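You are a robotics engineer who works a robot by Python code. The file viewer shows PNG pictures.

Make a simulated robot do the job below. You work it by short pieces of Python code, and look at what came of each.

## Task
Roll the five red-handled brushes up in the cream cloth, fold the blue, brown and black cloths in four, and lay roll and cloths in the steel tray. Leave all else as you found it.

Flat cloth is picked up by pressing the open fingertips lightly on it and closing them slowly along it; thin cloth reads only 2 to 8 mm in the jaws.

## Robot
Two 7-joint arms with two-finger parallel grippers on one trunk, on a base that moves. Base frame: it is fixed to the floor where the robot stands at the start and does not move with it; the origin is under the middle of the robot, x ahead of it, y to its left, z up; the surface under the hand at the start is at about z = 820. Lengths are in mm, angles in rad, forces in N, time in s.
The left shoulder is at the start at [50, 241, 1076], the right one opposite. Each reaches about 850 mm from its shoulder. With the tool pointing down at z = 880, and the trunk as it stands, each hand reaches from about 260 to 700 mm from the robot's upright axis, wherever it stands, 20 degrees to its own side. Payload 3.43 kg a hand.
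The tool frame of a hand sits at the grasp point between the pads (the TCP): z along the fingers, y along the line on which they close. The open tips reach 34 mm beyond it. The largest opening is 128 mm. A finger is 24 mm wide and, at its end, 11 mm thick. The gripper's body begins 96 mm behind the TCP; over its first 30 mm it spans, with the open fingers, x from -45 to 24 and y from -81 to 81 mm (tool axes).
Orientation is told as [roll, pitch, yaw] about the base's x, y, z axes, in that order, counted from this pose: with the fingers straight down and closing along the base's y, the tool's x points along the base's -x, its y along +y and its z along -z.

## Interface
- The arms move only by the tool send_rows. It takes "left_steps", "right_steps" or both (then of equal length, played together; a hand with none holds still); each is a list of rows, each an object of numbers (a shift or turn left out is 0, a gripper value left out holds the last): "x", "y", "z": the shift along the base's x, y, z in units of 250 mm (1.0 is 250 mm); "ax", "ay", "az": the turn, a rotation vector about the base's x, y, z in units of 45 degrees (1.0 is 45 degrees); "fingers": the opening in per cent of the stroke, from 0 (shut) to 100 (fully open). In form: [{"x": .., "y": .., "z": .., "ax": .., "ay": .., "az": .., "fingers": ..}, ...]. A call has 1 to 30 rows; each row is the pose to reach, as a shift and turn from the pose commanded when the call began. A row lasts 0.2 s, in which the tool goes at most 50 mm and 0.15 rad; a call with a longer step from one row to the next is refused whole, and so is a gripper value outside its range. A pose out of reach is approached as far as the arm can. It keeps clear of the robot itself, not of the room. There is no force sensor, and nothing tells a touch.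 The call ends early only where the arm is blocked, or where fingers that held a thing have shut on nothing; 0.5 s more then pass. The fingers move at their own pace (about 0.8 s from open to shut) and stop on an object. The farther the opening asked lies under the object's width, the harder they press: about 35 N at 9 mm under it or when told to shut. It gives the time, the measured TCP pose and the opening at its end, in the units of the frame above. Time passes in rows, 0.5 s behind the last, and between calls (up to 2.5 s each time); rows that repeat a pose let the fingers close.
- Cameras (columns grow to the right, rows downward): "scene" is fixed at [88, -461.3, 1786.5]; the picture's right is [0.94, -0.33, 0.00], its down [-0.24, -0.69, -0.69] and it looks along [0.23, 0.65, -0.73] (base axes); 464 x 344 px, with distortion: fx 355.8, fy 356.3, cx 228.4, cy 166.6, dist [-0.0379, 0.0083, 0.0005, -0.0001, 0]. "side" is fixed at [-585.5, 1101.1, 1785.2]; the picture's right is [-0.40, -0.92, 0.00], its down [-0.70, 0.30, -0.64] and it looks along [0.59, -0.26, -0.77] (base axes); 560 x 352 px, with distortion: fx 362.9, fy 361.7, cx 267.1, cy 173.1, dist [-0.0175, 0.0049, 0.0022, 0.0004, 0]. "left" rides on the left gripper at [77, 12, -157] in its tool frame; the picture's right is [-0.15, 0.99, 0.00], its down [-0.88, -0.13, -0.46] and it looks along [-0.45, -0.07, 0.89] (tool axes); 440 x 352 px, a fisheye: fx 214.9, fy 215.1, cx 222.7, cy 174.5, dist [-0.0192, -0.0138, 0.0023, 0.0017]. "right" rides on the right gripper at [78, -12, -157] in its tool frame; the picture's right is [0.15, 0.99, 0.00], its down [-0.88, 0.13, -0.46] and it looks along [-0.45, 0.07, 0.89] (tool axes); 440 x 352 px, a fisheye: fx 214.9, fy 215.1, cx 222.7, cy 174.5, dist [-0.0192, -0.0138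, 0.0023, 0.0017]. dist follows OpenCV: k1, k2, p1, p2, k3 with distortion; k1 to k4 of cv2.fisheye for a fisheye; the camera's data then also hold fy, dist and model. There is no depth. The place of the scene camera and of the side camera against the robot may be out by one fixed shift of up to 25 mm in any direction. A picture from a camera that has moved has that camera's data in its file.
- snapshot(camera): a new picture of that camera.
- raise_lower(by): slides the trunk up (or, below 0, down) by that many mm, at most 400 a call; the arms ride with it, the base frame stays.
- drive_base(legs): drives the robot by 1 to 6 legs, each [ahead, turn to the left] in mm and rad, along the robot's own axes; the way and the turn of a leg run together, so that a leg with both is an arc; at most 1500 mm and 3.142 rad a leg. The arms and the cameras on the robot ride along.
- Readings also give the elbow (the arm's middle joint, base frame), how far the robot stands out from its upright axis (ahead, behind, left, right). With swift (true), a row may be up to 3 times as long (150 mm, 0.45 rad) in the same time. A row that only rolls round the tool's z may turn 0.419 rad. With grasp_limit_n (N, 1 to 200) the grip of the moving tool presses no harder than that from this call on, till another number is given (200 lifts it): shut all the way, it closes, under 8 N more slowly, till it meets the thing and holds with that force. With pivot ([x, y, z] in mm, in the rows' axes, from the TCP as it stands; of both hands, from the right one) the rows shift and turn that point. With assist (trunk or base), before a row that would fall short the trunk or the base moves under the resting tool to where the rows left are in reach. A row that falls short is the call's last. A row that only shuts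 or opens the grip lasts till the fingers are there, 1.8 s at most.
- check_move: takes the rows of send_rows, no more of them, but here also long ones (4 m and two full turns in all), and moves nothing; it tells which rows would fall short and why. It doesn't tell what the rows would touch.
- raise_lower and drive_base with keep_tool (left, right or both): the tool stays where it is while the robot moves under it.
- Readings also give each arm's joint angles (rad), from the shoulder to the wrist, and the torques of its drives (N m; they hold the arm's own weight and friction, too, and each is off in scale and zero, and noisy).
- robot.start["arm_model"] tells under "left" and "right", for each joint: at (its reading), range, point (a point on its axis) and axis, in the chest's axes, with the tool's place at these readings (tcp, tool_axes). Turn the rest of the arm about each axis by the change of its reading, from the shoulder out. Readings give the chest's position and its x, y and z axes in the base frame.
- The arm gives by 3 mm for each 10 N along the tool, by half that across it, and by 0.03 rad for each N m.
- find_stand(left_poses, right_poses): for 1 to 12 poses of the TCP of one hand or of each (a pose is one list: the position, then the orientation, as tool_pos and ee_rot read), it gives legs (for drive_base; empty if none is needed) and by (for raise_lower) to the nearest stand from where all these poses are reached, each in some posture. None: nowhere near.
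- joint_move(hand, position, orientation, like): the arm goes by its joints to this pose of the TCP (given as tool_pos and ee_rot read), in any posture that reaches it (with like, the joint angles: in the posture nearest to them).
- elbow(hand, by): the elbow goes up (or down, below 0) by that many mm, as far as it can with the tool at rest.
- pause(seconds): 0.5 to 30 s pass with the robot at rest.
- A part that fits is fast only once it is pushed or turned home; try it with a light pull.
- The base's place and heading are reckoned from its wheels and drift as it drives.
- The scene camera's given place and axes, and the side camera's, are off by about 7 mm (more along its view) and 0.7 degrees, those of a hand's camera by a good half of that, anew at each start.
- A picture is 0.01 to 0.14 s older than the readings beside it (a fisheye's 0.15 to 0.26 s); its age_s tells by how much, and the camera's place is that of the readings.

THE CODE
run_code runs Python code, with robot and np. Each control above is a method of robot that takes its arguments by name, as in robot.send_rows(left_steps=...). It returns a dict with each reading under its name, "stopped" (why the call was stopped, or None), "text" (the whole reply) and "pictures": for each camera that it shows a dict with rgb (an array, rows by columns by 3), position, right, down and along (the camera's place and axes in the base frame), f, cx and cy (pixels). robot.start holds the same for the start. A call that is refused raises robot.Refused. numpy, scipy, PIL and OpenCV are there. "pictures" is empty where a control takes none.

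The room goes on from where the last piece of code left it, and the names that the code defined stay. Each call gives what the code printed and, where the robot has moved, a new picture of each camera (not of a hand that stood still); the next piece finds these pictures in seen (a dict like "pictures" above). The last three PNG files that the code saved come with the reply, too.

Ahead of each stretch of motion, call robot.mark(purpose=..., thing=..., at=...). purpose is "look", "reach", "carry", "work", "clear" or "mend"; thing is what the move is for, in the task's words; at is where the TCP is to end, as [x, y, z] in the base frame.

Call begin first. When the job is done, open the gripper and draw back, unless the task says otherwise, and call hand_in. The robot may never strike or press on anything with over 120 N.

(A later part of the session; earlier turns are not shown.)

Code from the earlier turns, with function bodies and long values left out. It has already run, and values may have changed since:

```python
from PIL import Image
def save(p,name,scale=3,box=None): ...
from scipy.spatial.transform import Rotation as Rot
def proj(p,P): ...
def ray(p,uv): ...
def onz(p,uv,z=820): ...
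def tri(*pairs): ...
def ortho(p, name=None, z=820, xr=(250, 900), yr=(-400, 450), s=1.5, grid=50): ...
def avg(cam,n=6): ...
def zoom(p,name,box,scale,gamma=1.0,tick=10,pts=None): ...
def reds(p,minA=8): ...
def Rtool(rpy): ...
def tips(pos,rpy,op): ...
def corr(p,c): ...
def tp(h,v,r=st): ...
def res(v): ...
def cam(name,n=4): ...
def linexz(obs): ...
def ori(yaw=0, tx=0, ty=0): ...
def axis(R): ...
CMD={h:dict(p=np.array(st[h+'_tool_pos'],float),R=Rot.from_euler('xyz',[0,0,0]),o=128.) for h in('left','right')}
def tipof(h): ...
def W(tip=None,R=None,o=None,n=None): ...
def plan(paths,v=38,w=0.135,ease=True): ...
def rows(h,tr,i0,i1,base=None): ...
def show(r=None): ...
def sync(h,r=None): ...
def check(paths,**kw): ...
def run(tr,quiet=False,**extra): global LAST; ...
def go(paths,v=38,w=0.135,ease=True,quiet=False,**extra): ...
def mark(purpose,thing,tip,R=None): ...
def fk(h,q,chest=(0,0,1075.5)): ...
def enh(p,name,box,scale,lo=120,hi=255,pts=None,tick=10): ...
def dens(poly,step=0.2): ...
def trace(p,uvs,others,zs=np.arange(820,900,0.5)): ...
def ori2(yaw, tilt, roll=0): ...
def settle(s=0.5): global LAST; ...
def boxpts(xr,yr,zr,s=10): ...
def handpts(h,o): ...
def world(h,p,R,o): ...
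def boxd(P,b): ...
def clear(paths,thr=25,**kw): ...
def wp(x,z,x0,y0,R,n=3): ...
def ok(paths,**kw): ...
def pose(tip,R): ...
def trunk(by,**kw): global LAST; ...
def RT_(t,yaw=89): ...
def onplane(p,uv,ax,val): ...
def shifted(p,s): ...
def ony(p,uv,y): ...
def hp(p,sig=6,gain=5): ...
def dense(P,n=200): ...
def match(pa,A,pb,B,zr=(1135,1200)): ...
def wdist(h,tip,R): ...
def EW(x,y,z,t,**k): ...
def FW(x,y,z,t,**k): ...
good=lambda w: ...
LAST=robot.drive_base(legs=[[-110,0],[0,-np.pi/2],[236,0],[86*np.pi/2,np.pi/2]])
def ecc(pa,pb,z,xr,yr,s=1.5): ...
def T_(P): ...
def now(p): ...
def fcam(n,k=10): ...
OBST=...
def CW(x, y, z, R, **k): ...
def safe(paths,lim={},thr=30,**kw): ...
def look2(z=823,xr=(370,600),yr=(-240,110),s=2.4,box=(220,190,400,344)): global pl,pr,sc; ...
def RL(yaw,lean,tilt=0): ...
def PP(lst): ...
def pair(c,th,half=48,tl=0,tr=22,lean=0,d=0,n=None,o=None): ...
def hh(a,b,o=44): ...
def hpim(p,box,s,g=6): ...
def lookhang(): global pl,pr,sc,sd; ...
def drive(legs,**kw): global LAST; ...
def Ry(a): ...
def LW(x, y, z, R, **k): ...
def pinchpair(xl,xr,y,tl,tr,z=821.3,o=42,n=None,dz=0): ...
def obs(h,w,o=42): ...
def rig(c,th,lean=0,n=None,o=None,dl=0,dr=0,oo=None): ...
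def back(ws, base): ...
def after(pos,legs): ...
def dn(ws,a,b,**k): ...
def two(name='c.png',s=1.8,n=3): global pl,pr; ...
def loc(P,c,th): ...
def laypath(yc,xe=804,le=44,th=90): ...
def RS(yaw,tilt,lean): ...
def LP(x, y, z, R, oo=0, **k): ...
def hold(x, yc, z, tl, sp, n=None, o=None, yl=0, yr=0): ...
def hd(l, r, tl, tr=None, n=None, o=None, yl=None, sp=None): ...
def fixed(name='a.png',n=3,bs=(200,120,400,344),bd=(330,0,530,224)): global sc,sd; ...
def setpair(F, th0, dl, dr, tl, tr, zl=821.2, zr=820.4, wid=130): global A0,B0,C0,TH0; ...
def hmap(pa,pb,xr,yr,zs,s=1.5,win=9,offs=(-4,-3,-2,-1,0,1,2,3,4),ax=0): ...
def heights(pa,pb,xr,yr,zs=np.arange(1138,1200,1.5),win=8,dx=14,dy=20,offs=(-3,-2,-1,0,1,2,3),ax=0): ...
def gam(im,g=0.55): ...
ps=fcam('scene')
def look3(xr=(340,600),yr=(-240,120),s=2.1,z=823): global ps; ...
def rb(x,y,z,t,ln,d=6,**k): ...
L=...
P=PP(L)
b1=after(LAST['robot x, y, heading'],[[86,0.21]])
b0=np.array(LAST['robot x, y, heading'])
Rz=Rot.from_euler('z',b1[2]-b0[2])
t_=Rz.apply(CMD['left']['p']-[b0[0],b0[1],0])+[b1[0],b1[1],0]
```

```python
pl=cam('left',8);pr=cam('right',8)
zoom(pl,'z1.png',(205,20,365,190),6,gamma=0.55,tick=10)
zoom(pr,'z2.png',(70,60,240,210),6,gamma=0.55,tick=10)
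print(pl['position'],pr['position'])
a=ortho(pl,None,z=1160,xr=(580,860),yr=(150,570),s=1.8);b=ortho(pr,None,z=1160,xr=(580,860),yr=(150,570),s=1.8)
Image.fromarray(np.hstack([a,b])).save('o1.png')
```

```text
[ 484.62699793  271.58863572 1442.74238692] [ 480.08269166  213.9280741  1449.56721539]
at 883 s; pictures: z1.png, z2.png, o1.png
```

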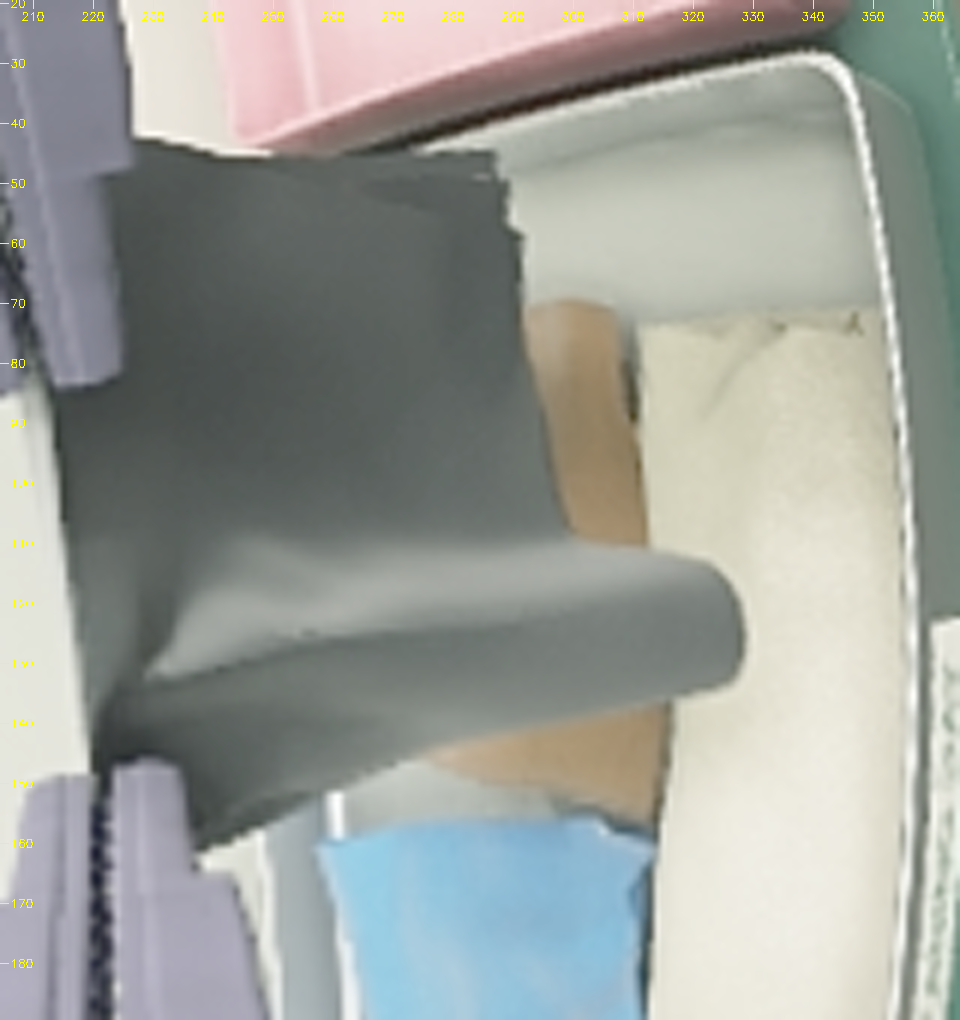

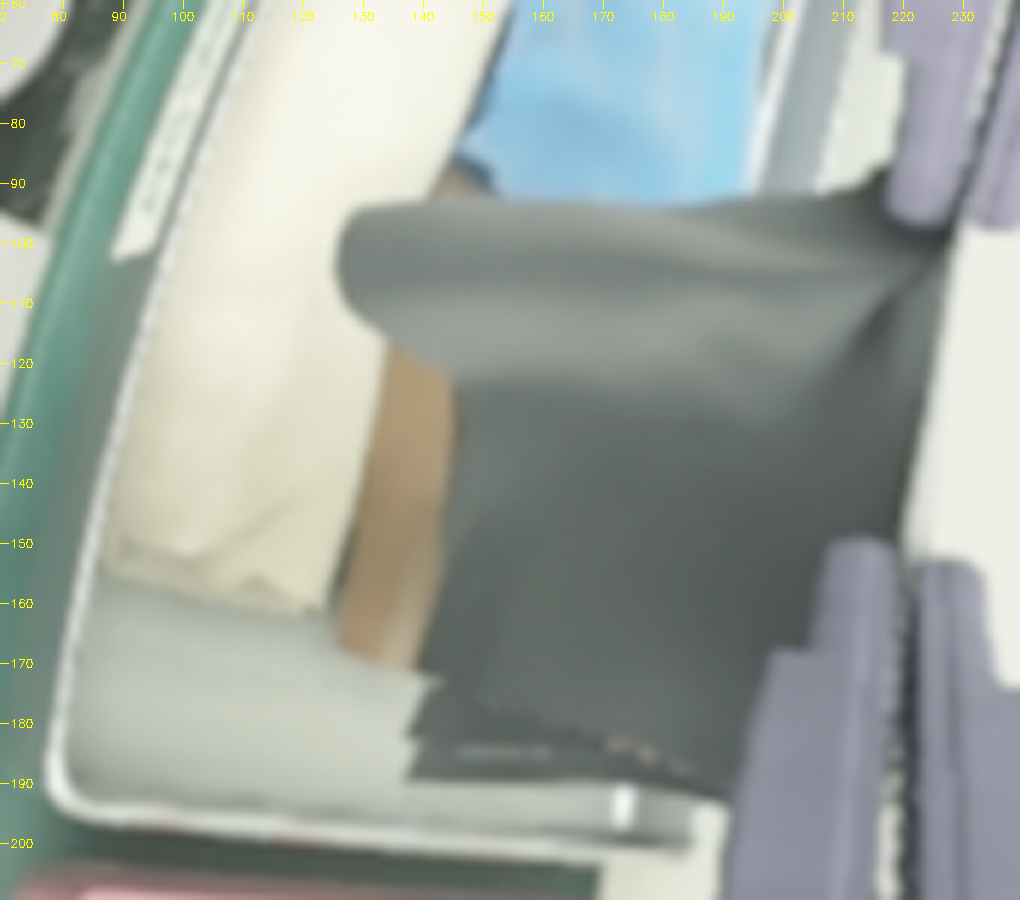

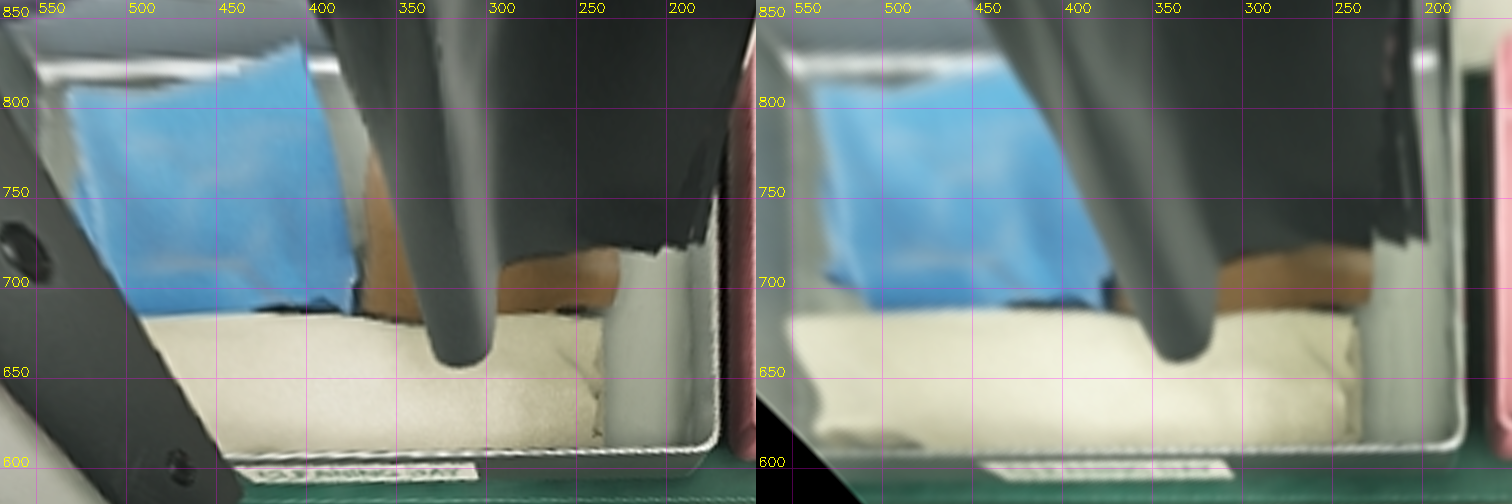

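```python
for nm,a,b in [('c1',(287,45),(137.5,189.5)),('c2',(289,50),(137.5,182.5)),('c3',(291.5,58.5),(139,171.5)),('notch',(300,109),(145.5,122)),('flare',(329,124),(125.5,103)),('rimcorner',(344,30),(79,193))]:
    print(nm,tri((pl,a),(pr,b)))
for nm,a,b in [('brown corner',(307,71),(126,167)),('blue c',(313,161),(145,84))]: print(nm,tri((pl,a),(pr,b)))
```

```text
c1 (array([ 669.7,  201.1, 1226. ]), [0.8, 0.8])
c2 (array([ 662.3,  210.4, 1232.2]), [0.8, 0.8])
c3 (array([ 653.2,  224.2, 1241.3]), [1.2, 1.2])
notch (array([ 647.1,  286.2, 1240.9]), [0.4, 0.4])
flare (array([ 618.8,  303.5, 1223.6]), [1.5, 1.5])
rimcorner (array([ 604.1,  181.4, 1180.6]), [0.5, 0.5])
brown corner (array([ 690.3,  230.4, 1161.6]), [1.1, 1.1])
blue c (array([ 683.3,  374.6, 1165.3]), [0.1, 0.1])
at 883 s; pictures: none, as the robot has not moved
```

```python
OBST['brown']=((692,835),(222,370),(1143,1160))
def lay(d,yc=300,t=94.5):
    return [rb(684,yc-6,1318,t,56,(6+d)/2),rb(692,yc,1287,t,54,d),rb(695,yc,1269,t,53,d,n=2),rb(703,yc,1255,t,51,d,n=2),rb(730,yc,1248,t,46,d,n=2),rb(766,yc,1229,t,39,d,n=2),rb(793,yc,1202,t,34,d,n=2),rb(805,yc,1182,t,33,d,n=2),rb(813,yc,1178,t,33,d,n=2)]
for d in (0,6,11):
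    L=lay(d);P=PP(L);print(d,[wdist(h,w['tip'],w['R']) for h,w in zip(('left','right'),L[-1])],[np.round(w['tip']) for w in L[-1]]);clear(P,thr=30,v=30);r=check(P,v=30)
```

```text
0 [554.0, 582.0] [array([ 809.,  347., 1179.]), array([ 813.,  265., 1183.])]
clearance {'hands': (26.9, 0), 'left-shelf': (26.9, 17), 'left-wall': (26.6, 17), 'left-tb': (20.0, 17), 'left-floor': (26.9, 17), 'left-brown': (11.9, 17), 'right-shelf': (26.3, 17), 'right-pink': (18.7, 17), 'right-wall': (0.0, 17), 'right-tb': (11.8, 17), 'right-floor': (26.3, 17), 'right-brown': (11.3, 17)} of 18
18 rows: every row is in reach
6 [558.0, 590.0] [array([ 809.,  347., 1179.]), array([ 813.,  265., 1183.])]
clearance {'hands': (26.7, 0), 'left-shelf': (25.9, 17), 'left-wall': (26.7, 17), 'left-tb': (19.7, 17), 'left-floor': (25.9, 17), 'left-brown': (10.9, 17), 'right-shelf': (27.2, 17), 'right-pink': (28.0, 17), 'right-wall': (4.6, 17), 'right-tb': (12.5, 17), 'right-floor': (27.2, 17), 'right-brown': (12.2, 17)} of 18
18 rows: every row is in reach
11 [563.0, 598.0] [array([ 809.,  347., 1179.]), array([ 813.,  265., 1183.])]
clearance {'hands': (25.8, 17), 'left-shelf': (25.0, 17), 'left-wall': (26.1, 17), 'left-tb': (19.1, 17), 'left-floor': (25.0, 17), 'left-brown': (10.0, 17), 'right-shelf': (27.9, 17), 'right-wall': (9.9, 17), 'right-tb': (13.1, 17), 'right-floor': (27.9, 17), 'right-brown': (12.9, 17)} of 18
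18 rows: every row is in reach
at 883 s; pictures: scene, side
```

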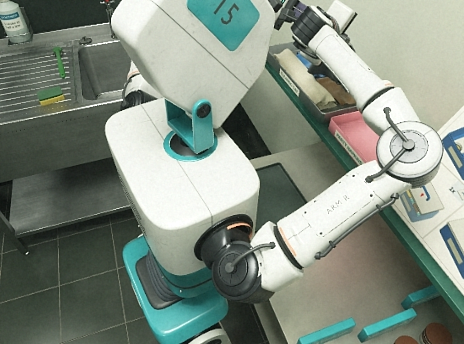

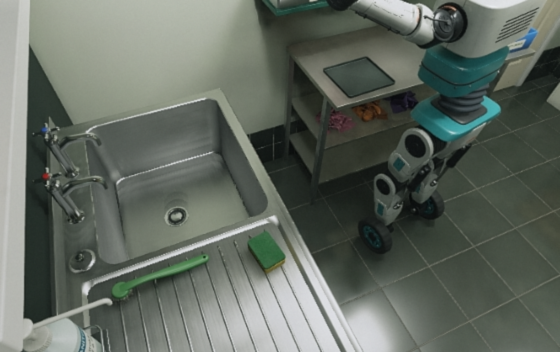

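```python
for t in (88,91,94):
    for d in (0,6):
        for ln in (33,37):
            w=rb(812,300,1178,t,ln,d)
            print(t,d,ln,[np.round(x['tip']) for x in w],[wdist(h,x['tip'],x['R']) for h,x in zip(('left','right'),w)],{k:v for k,v in obs('left',w[0],14).items() if k in('wall','tb','brown','roll')},{k:v for k,v in obs('right',w[1],14).items() if k in('wall','tb','brown','pink','tr','tf','roll')})
```

```text
88 0 33 [array([ 813.,  347., 1179.]), array([ 808.,  265., 1183.])] [563.0, 571.0] {'wall': 16, 'tb': 10, 'brown': 8} {'pink': 19, 'wall': 15, 'tb': 13, 'tr': 29, 'brown': 7}
88 0 37 [array([ 813.,  347., 1179.]), array([ 807.,  265., 1183.])] [545.0, 559.0] {'wall': 17, 'tb': 12, 'roll': 44, 'brown': 7} {'pink': 10, 'wall': 20, 'tb': 14, 'tr': 22, 'brown': 6}
88 6 33 [array([ 813.,  347., 1179.]), array([ 808.,  265., 1183.])] [571.0, 583.0] {'wall': 15, 'tb': 9, 'brown': 7} {'pink': 28, 'wall': 20, 'tb': 14, 'tr': 34, 'brown': 8}
88 6 37 [array([ 813.,  347., 1179.]), array([ 807.,  265., 1183.])] [554.0, 570.0] {'wall': 16, 'tb': 10, 'roll': 39, 'brown': 6} {'pink': 19, 'wall': 20, 'tb': 15, 'tr': 25, 'brown': 7}
91 0 33 [array([ 811.,  347., 1179.]), array([ 809.,  265., 1183.])] [558.0, 575.0] {'wall': 19, 'tb': 13, 'brown': 8} {'pink': 19, 'wall': 8, 'tb': 11, 'tr': 32, 'brown': 7}
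91 0 37 [array([ 811.,  347., 1179.]), array([ 809.,  265., 1183.])] [540.0, 563.0] {'wall': 20, 'tb': 14, 'roll': 44, 'brown': 7} {'pink': 10, 'wall': 16, 'tb': 12, 'tr': 25, 'brown': 6}
91 6 33 [array([ 811.,  347., 1179.]), array([ 809.,  265., 1183.])] [564.0, 585.0] {'wall': 18, 'tb': 12, 'brown': 7} {'pink': 28, 'wall': 14, 'tb': 12, 'tr': 36, 'brown': 8}
91 6 37 [array([ 811.,  347., 1179.]), array([ 809.,  265., 1183.])] [547.0, 572.0] {'wall': 19, 'tb': 13, 'roll': 39, 'brown': 6} {'pink': 19, 'wall': 18, 'tb': 13, 'tr': 28, 'brown': 7}
94 0 33 [array([ 808.,  347., 1179.]), array([ 811.,  265., 1183.])] [553.0, 580.0] {'wall': 21, 'tb': 16, 'brown': 8} {'pink': 19, 'wall': 0, 'tb': 9, 'tr': 35, 'brown': 7}
94 0 37 [array([ 808.,  347., 1179.]), array([ 811.,  265., 1183.])] [535.0, 567.0] {'wall': 22, 'tb': 17, 'roll': 44, 'brown': 7} {'pink': 10, 'wall': 8, 'tb': 10, 'tr': 28, 'brown': 6}
94 6 33 [array([ 808.,  347., 1179.]), array([ 811.,  265., 1183.])] [558.0, 589.0] {'wall': 21, 'tb': 15, 'brown': 7} {'pink': 28, 'wall': 7, 'tb': 10, 'tr': 39, 'brown': 8}
94 6 37 [array([ 808.,  347., 1179.]), array([ 811.,  265., 1183.])] [540.0, 575.0] {'wall': 22, 'tb': 16, 'roll': 39, 'brown': 6} {'pink': 19, 'wall': 16, 'tb': 11, 'tr': 30, 'brown': 7}
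at 883 s; pictures: none, as the robot has not moved
```

```python
yc=300
L=[rb(683,yc-5,1316,92,56),rb(692,yc,1287,91,54,n=2),rb(696,yc,1268,91,53,n=2)]
P=PP(L);safe(P,thr=30,v=28)
mark('carry','black cloth',L[-1][0]['tip'],L[-1][0]['R'])
go(P,v=28)
def lk():
    global pl,pr,ps
    pl=cam('left',6);pr=cam('right',6);ps=fcam('scene',6)
    a=zoom(pl,None,(195,10,385,200),4,gamma=0.6);b=zoom(pr,None,(55,50,245,240),4,gamma=0.6)
    Image.fromarray(np.hstack([a,b])).save('c.png');zoom(ps,'a.png',(270,30,410,140),7,gamma=0.7)
lk()
```

```text
clearance {'hands': (26.7, 0)} of 6
6 rows: every row is in reach
left tip [ 695.   346.7 1270.4] err [ 0.5 -0.1  1.7] [-0.2 -0.1 -0.2] open 2.2 elb [242.0, 546.0, 1330.0] q [ 2.17  1.03 -1.7   1.79 -1.55  1.01 -0.97] tau [12.  -3.3  6.5 -2.9 -0.5 -0.7  0.1]
right tip [ 691.5  265.1 1273.9] err [-0.4  0.2  2.3] [ 0.1 -0.2  0. ] open 2.8 elb [503.0, -165.0, 1374.0] q [ 2.04  0.09 -1.53  1.51 -2.    1.17 -0.07] tau [14.2  3.6  6.3 -2.9 -0.6  0.  -0.1]
t 885.3 chest [137.3, 22.6, 1231.7] stopped None
at 886 s; pictures: scene, right, left, side, c.png, a.png
```

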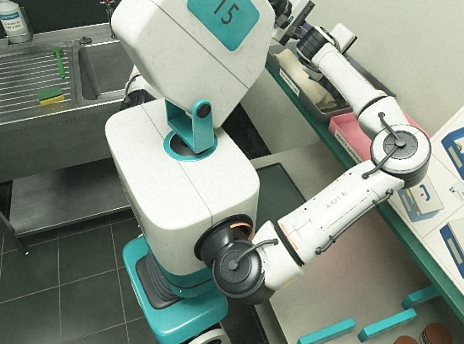

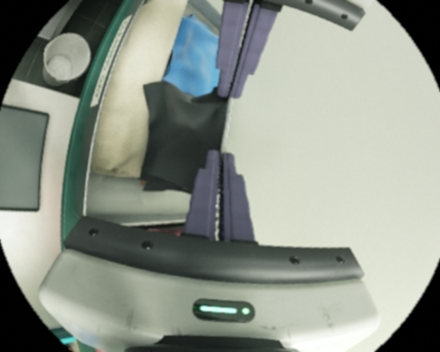

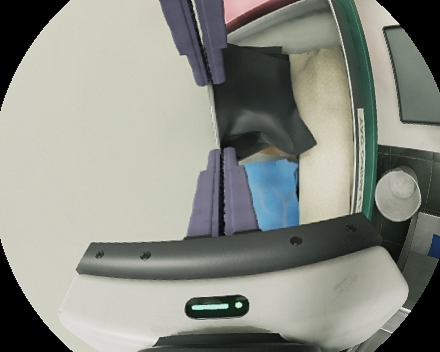

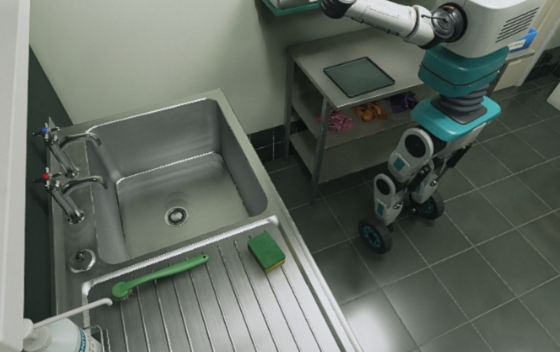

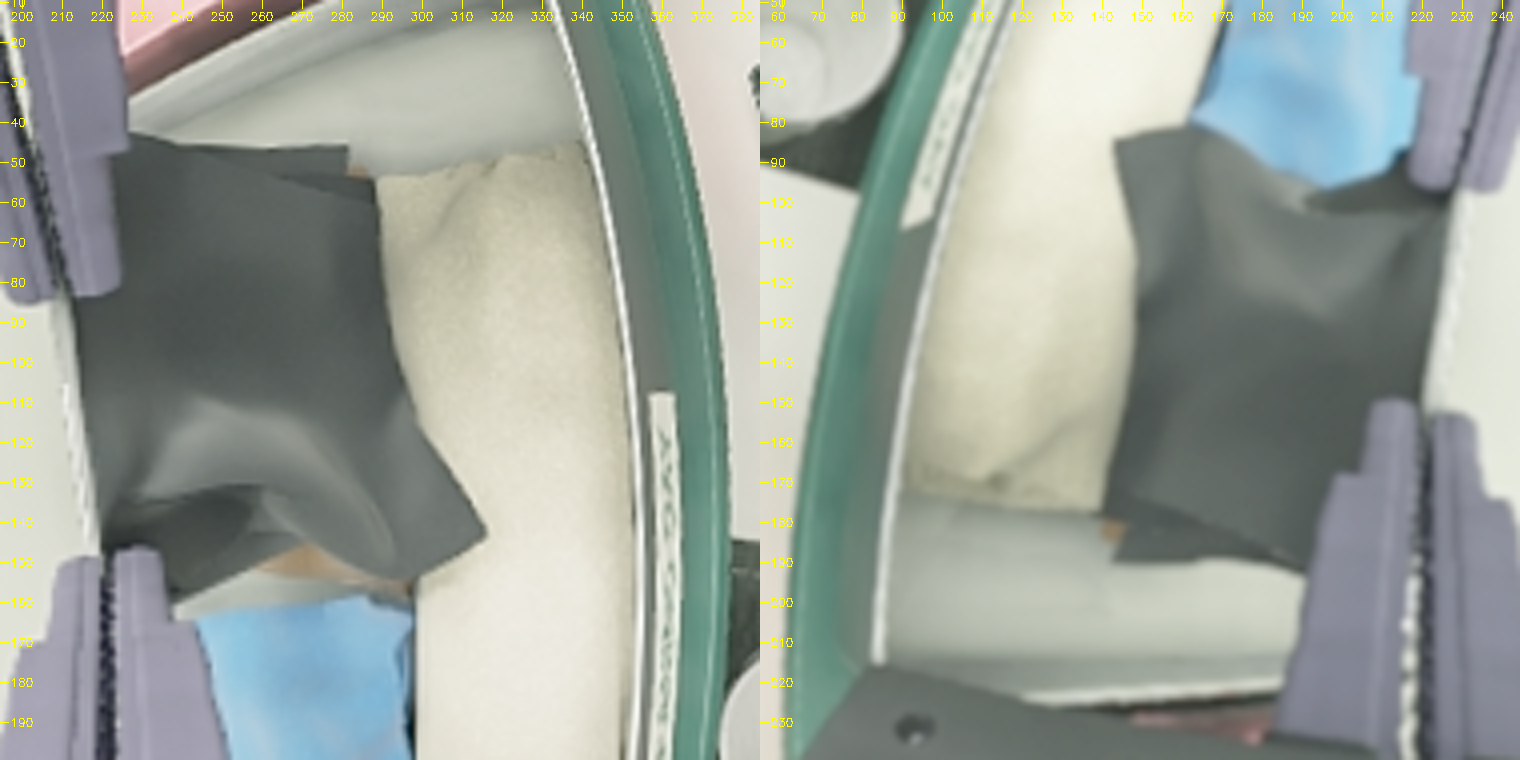

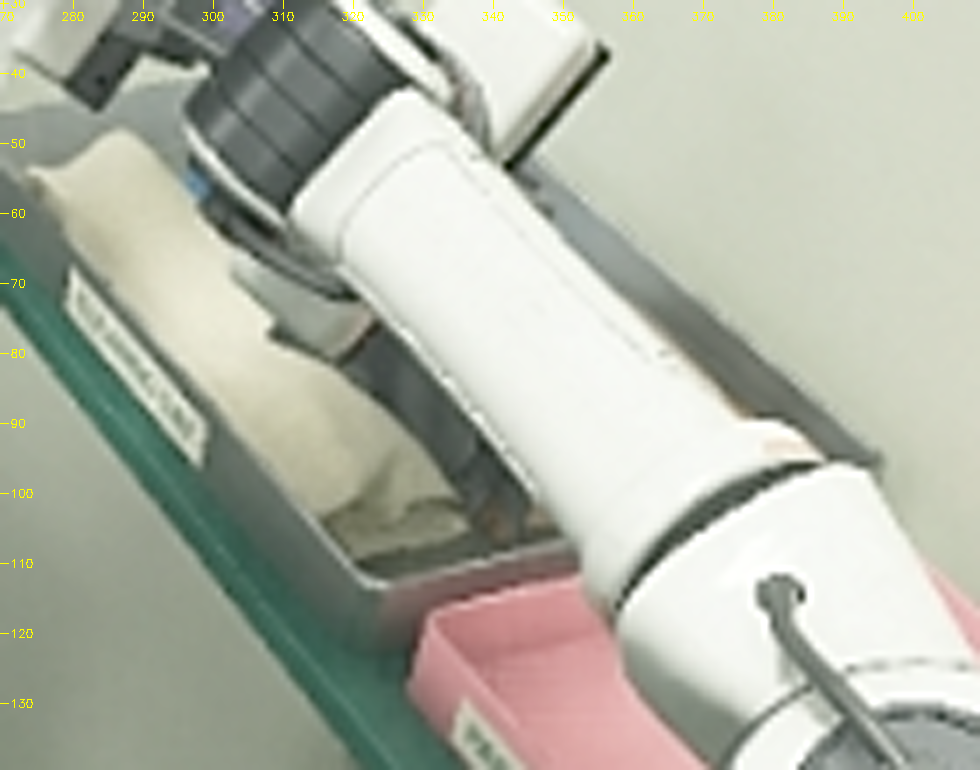

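```python
for h in CMD:
    e=np.array(LAST[h+'_tool_pos'])-CMD[h]['p'];CMD[h]['p']=CMD[h]['p']+[0,0,e[2]-0.3]
print('c1',tri((pl,(281.5,46)),(pr,(143,189.5))),'c2',tri((pl,(288,54.5)),(pr,(140,179))),'Ncorner',tri((pl,(316,143)),(pr,(143,85))),'Nfold',tri((pl,(295,154)),(pr,(162,80.5))))
```

```text
c1 (array([ 691.4,  222.1, 1160.7]), [0.9, 0.9]) c2 (array([ 685.1,  235.2, 1159. ]), [1.0, 1.0]) Ncorner (array([ 641.5,  341.7, 1187.9]), [0.9, 0.9]) Nfold (array([ 660.5,  353.1, 1198.9]), [0.5, 0.5])
at 886 s; pictures: none, as the robot has not moved
```

```python
L=[rb(703,yc+1,1256,91,51,n=2),rb(727,yc+2,1248,91,46,n=2),rb(761,yc+2,1229,90.5,39,n=2),rb(787,yc+2,1204,90,35,n=3)]
P=PP(L);safe(P,thr=30,v=28)
mark('carry','black cloth',L[-1][0]['tip'],L[-1][0]['R'])
go(P,v=28)
lk()
a=ortho(pl,None,z=1172,xr=(600,860),yr=(160,460),s=2.4);b=ortho(pr,None,z=1172,xr=(600,860),yr=(160,460),s=2.4)
Image.fromarray(gam(np.hstack([a,b]),0.65)).save('o1.png')
```

```text
clearance {'hands': (27.0, 4)} of 9
9 rows: every row is in reach
left tip [ 786.6  348.6 1204.7] err [-0.  -0.5 -0.2] [ 0.1 -0.3  0.1] open 2.2 elb [353.0, 470.0, 1340.0] q [ 2.    0.61 -1.71  1.09 -1.3   1.19 -1.32] tau [16.8 -0.9  5.6 -1.8 -0.2 -0.7  0.1]
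right tip [ 783.4  267.2 1209.3] err [-0.1  0.3  0.6] [-0.2  0.1  0.3] open 2.6 elb [513.0, -118.0, 1323.0] q [ 1.87 -0.05 -1.46  0.88 -1.7   1.13 -0.55] tau [17.   2.8  4.9 -0.9 -0.3 -0.6  0. ]
t 888.0 chest [137.3, 22.5, 1231.2] stopped None
at 888 s; pictures: scene, right, left, side, c.png, a.png, o1.png
```

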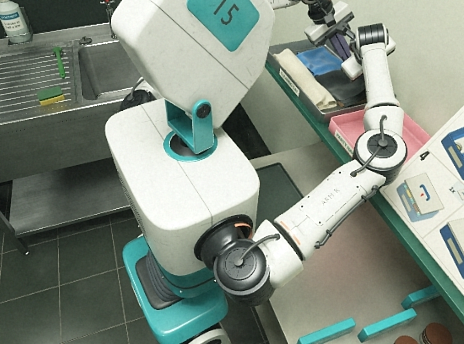

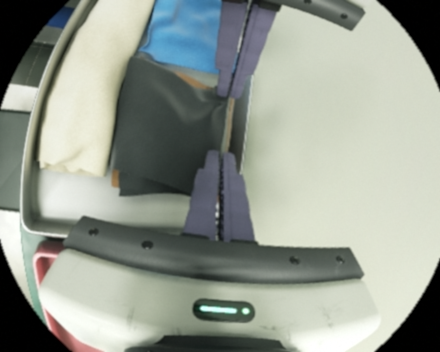

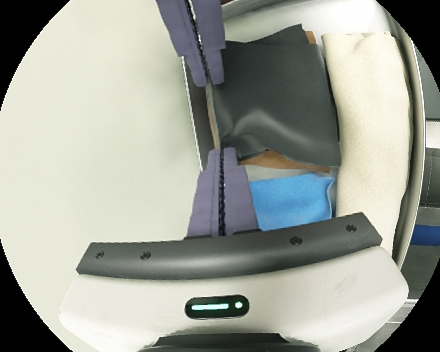

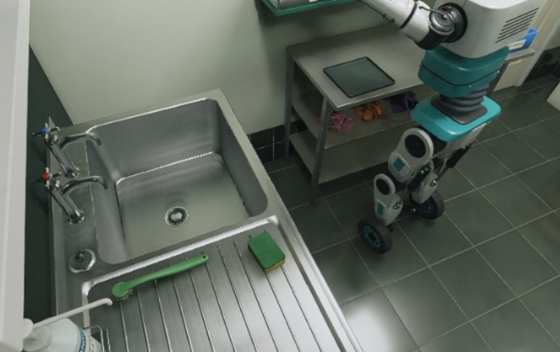

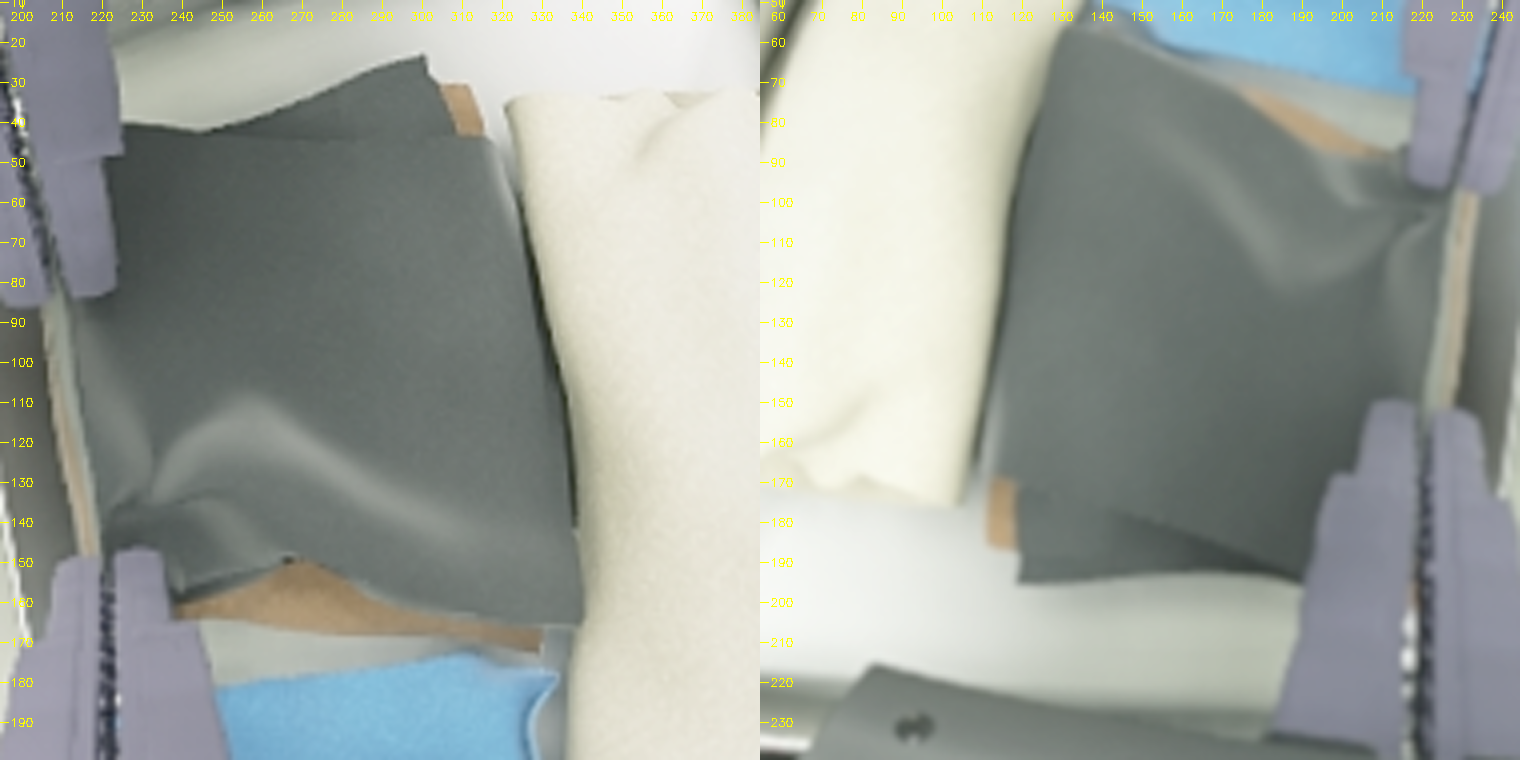

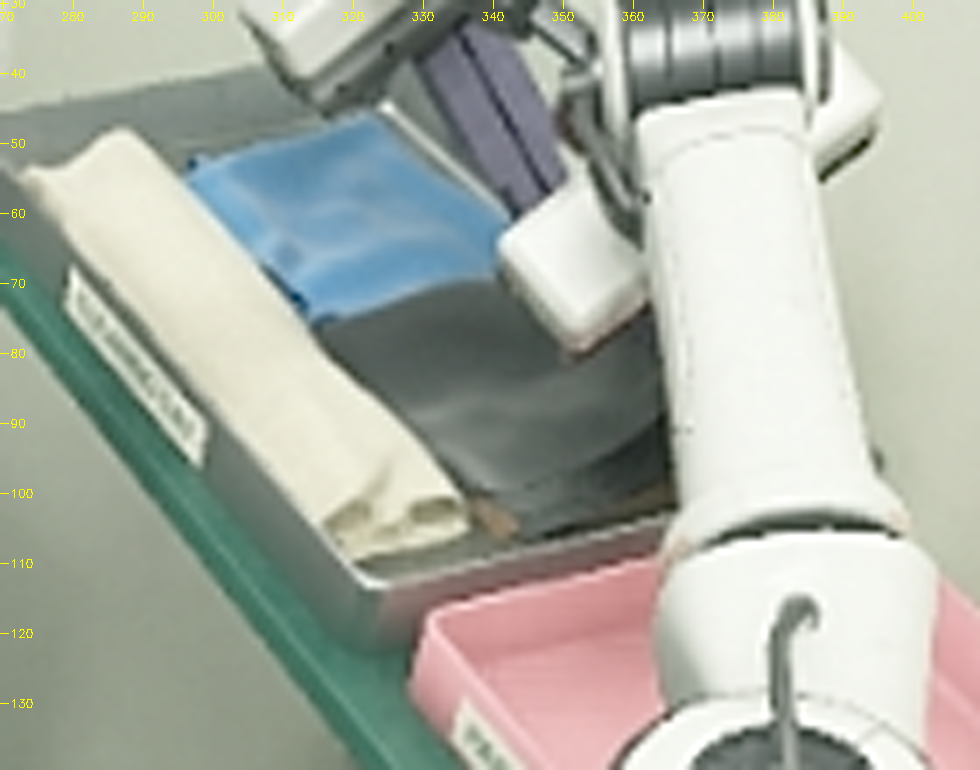

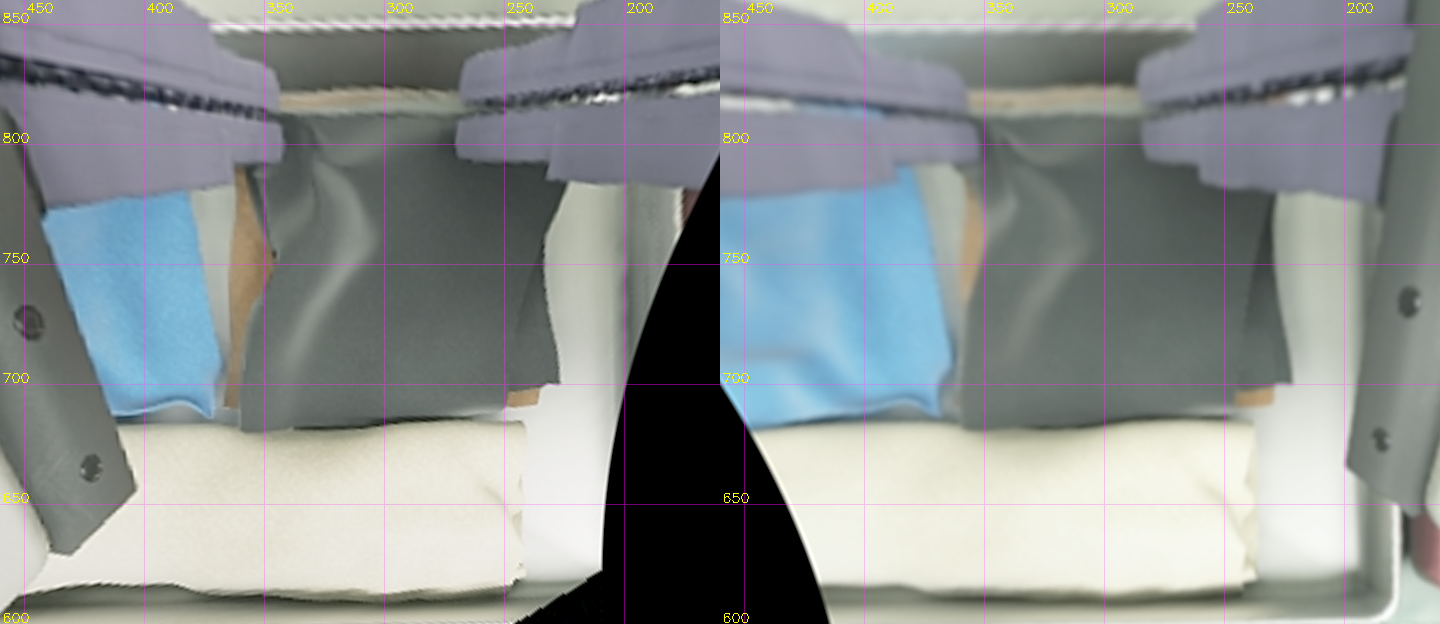

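```python
L=[rb(801,yc+2,1187,90,34,n=2),rb(808,yc+2,1179,90,34,n=3)]
P=PP(L);safe(P,thr=30,v=28,lim={'brown':5})
mark('carry','black cloth',L[-1][0]['tip'],L[-1][0]['R'])
go(P,v=28)
def lk2(z=1172):
    lk()
    a=ortho(pl,None,z=z,xr=(600,860),yr=(160,460),s=2.4);b=ortho(pr,None,z=z,xr=(600,860),yr=(160,460),s=2.4)
    Image.fromarray(gam(np.hstack([a,b]),0.65)).save('o1.png')
lk2()
```

```text
clearance {'hands': (27.1, 4), 'left-shelf': (26.7, 4), 'left-wall': (27.1, 4), 'left-tb': (20.2, 4), 'left-floor': (26.7, 4), 'left-brown': (11.7, 4), 'right-shelf': (28.0, 4), 'right-pink': (26.8, 4), 'right-wall': (22.5, 4), 'right-tb': (21.2, 4), 'right-floor': (28.0, 4), 'right-brown': (13.0, 4)} of 5
5 rows: every row is in reach
left tip [ 807.9  348.7 1180.3] err [ 0.4 -0.3  0.5] [-0.  0.  0.] open 2.2 elb [372.0, 454.0, 1329.0] q [ 1.94  0.53 -1.71  0.96 -1.29  1.18 -1.38] tau [17.7 -1.   5.4 -2.3 -0.1 -0.6  0.1]
right tip [ 804.5  267.  1184.2] err [-0.2  0.   0.2] [ 0.1 -0.3  0.3] open 2.6 elb [515.0, -109.0, 1308.0] q [ 1.82 -0.08 -1.46  0.79 -1.69  1.08 -0.63] tau [17.5  2.7  4.6 -0.8 -0.3 -0.4  0. ]
t 889.4 chest [137.3, 22.5, 1231.2] stopped None
at 889 s; pictures: scene, right, left, side, c.png, a.png, o1.png
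```

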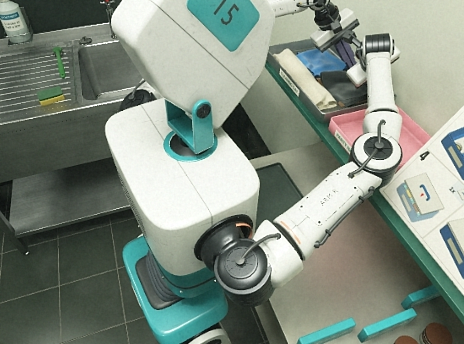

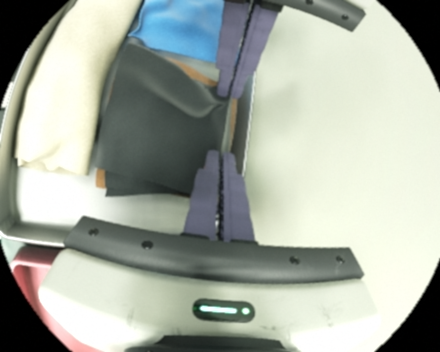

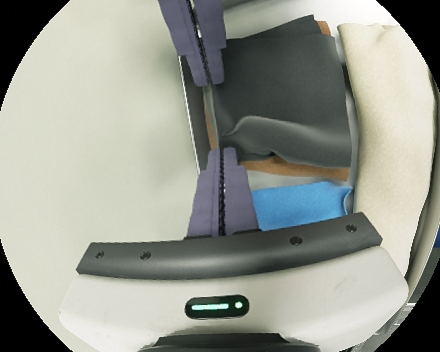

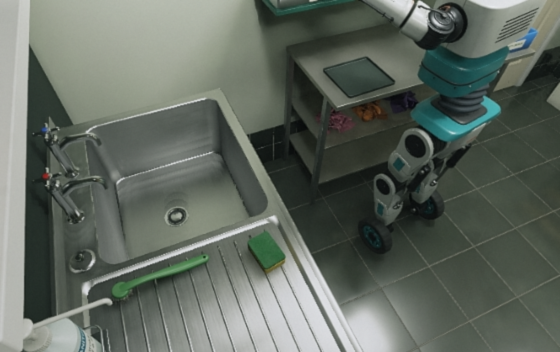

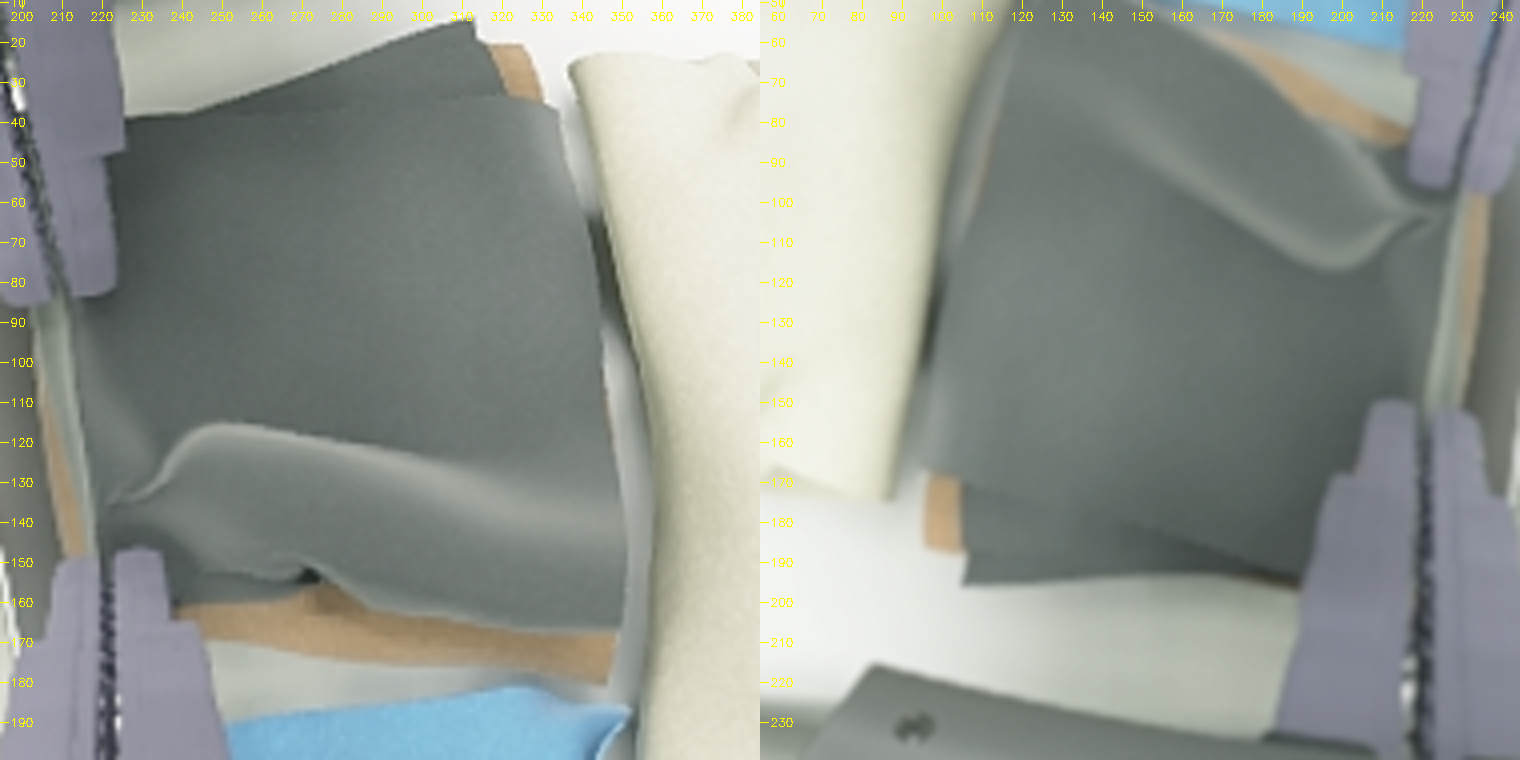

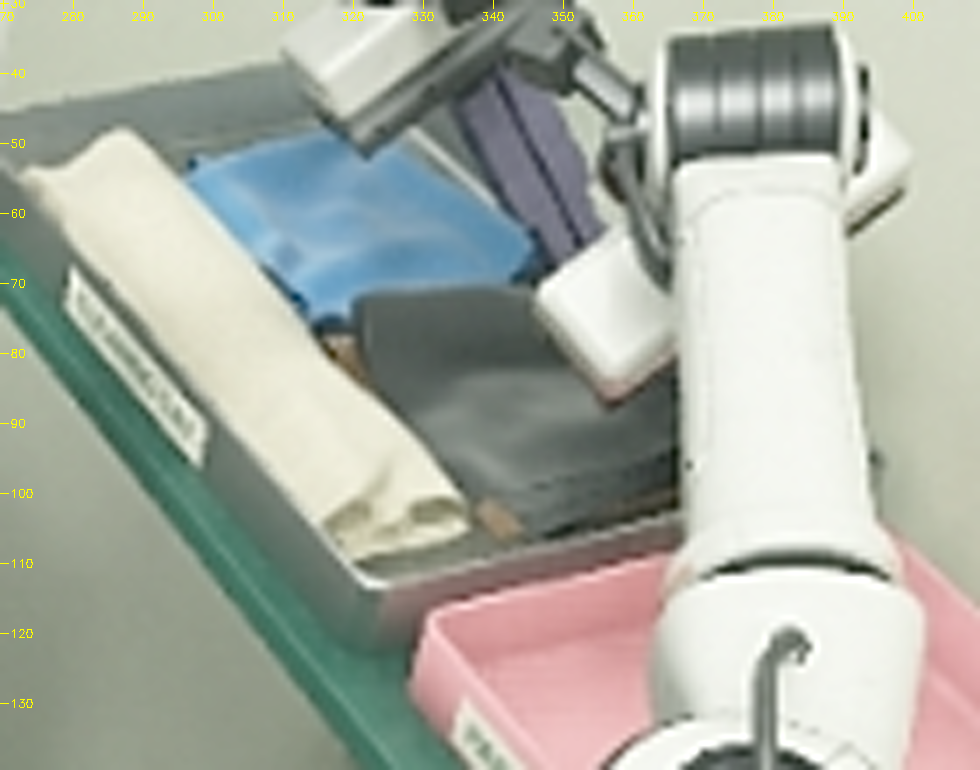

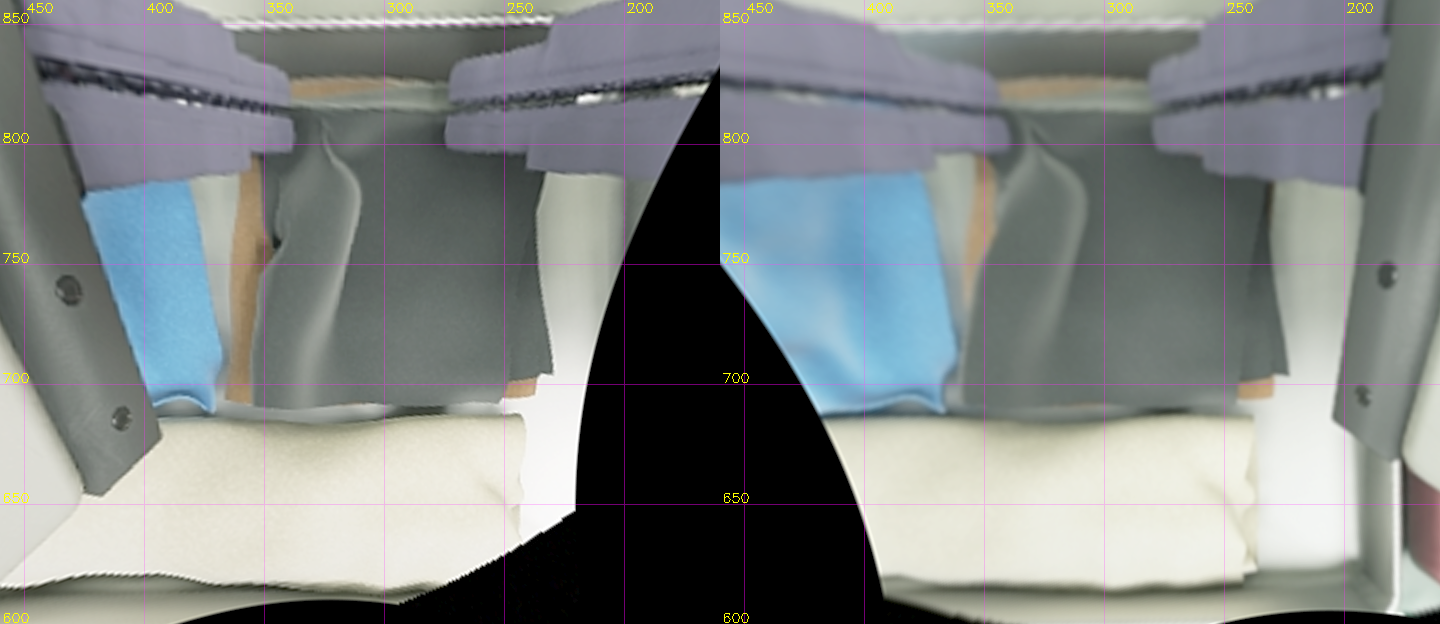

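```python
L=[rb(808,yc+2,1179,90,34,o=14,n=1),rb(812,yc+2,1184,90,34,o=15,n=2),rb(793,yc+2,1220,90,36,o=16,n=3),rb(752,yc+2,1268,90,40,o=16,n=3)]
P=PP(L);safe(P,thr=30,v=28,lim={'brown':5})
mark('clear','black cloth',L[-1][0]['tip'],L[-1][0]['R'])
go(P,v=28)
lk2(1176)
two('c.png')
```

```text
clearance {'hands': (27.1, 8), 'left-shelf': (22.8, 0), 'left-wall': (16.9, 2), 'left-tb': (14.3, 1), 'left-floor': (22.8, 0), 'left-brown': (7.8, 0), 'right-shelf': (24.1, 0), 'right-pink': (26.8, 0), 'right-wall': (17.8, 2), 'right-tb': (15.7, 1), 'right-floor': (24.1, 0), 'right-brown': (9.1, 0)} of 9
9 rows: every row is in reach
left tip [ 751.4  348.7 1269.3] err [ 0.1 -0.4  0.6] [-0.   0.1  0.2] open 17.2 elb [317.0, 491.0, 1362.0] q [ 2.13  0.71 -1.7   1.26 -1.31  1.21 -1.24] tau [15.2 -3.1  6.2 -2.4  0.1 -0.6  0. ]
right tip [ 748.6  266.3 1273.5] err [ 0.4 -0.6  1. ] [-0.   0.1 -0.1] open 16.6 elb [503.0, -131.0, 1360.0] q [ 1.99 -0.01 -1.45  1.04 -1.73  1.18 -0.42] tau [15.6  2.6  5.8 -2.  -0.2 -0.6 -0. ]
t 892.1 chest [137.5, 22.4, 1232.0] stopped None
at 892 s; pictures: scene, right, left, side, a.png, o1.png, c.png
```

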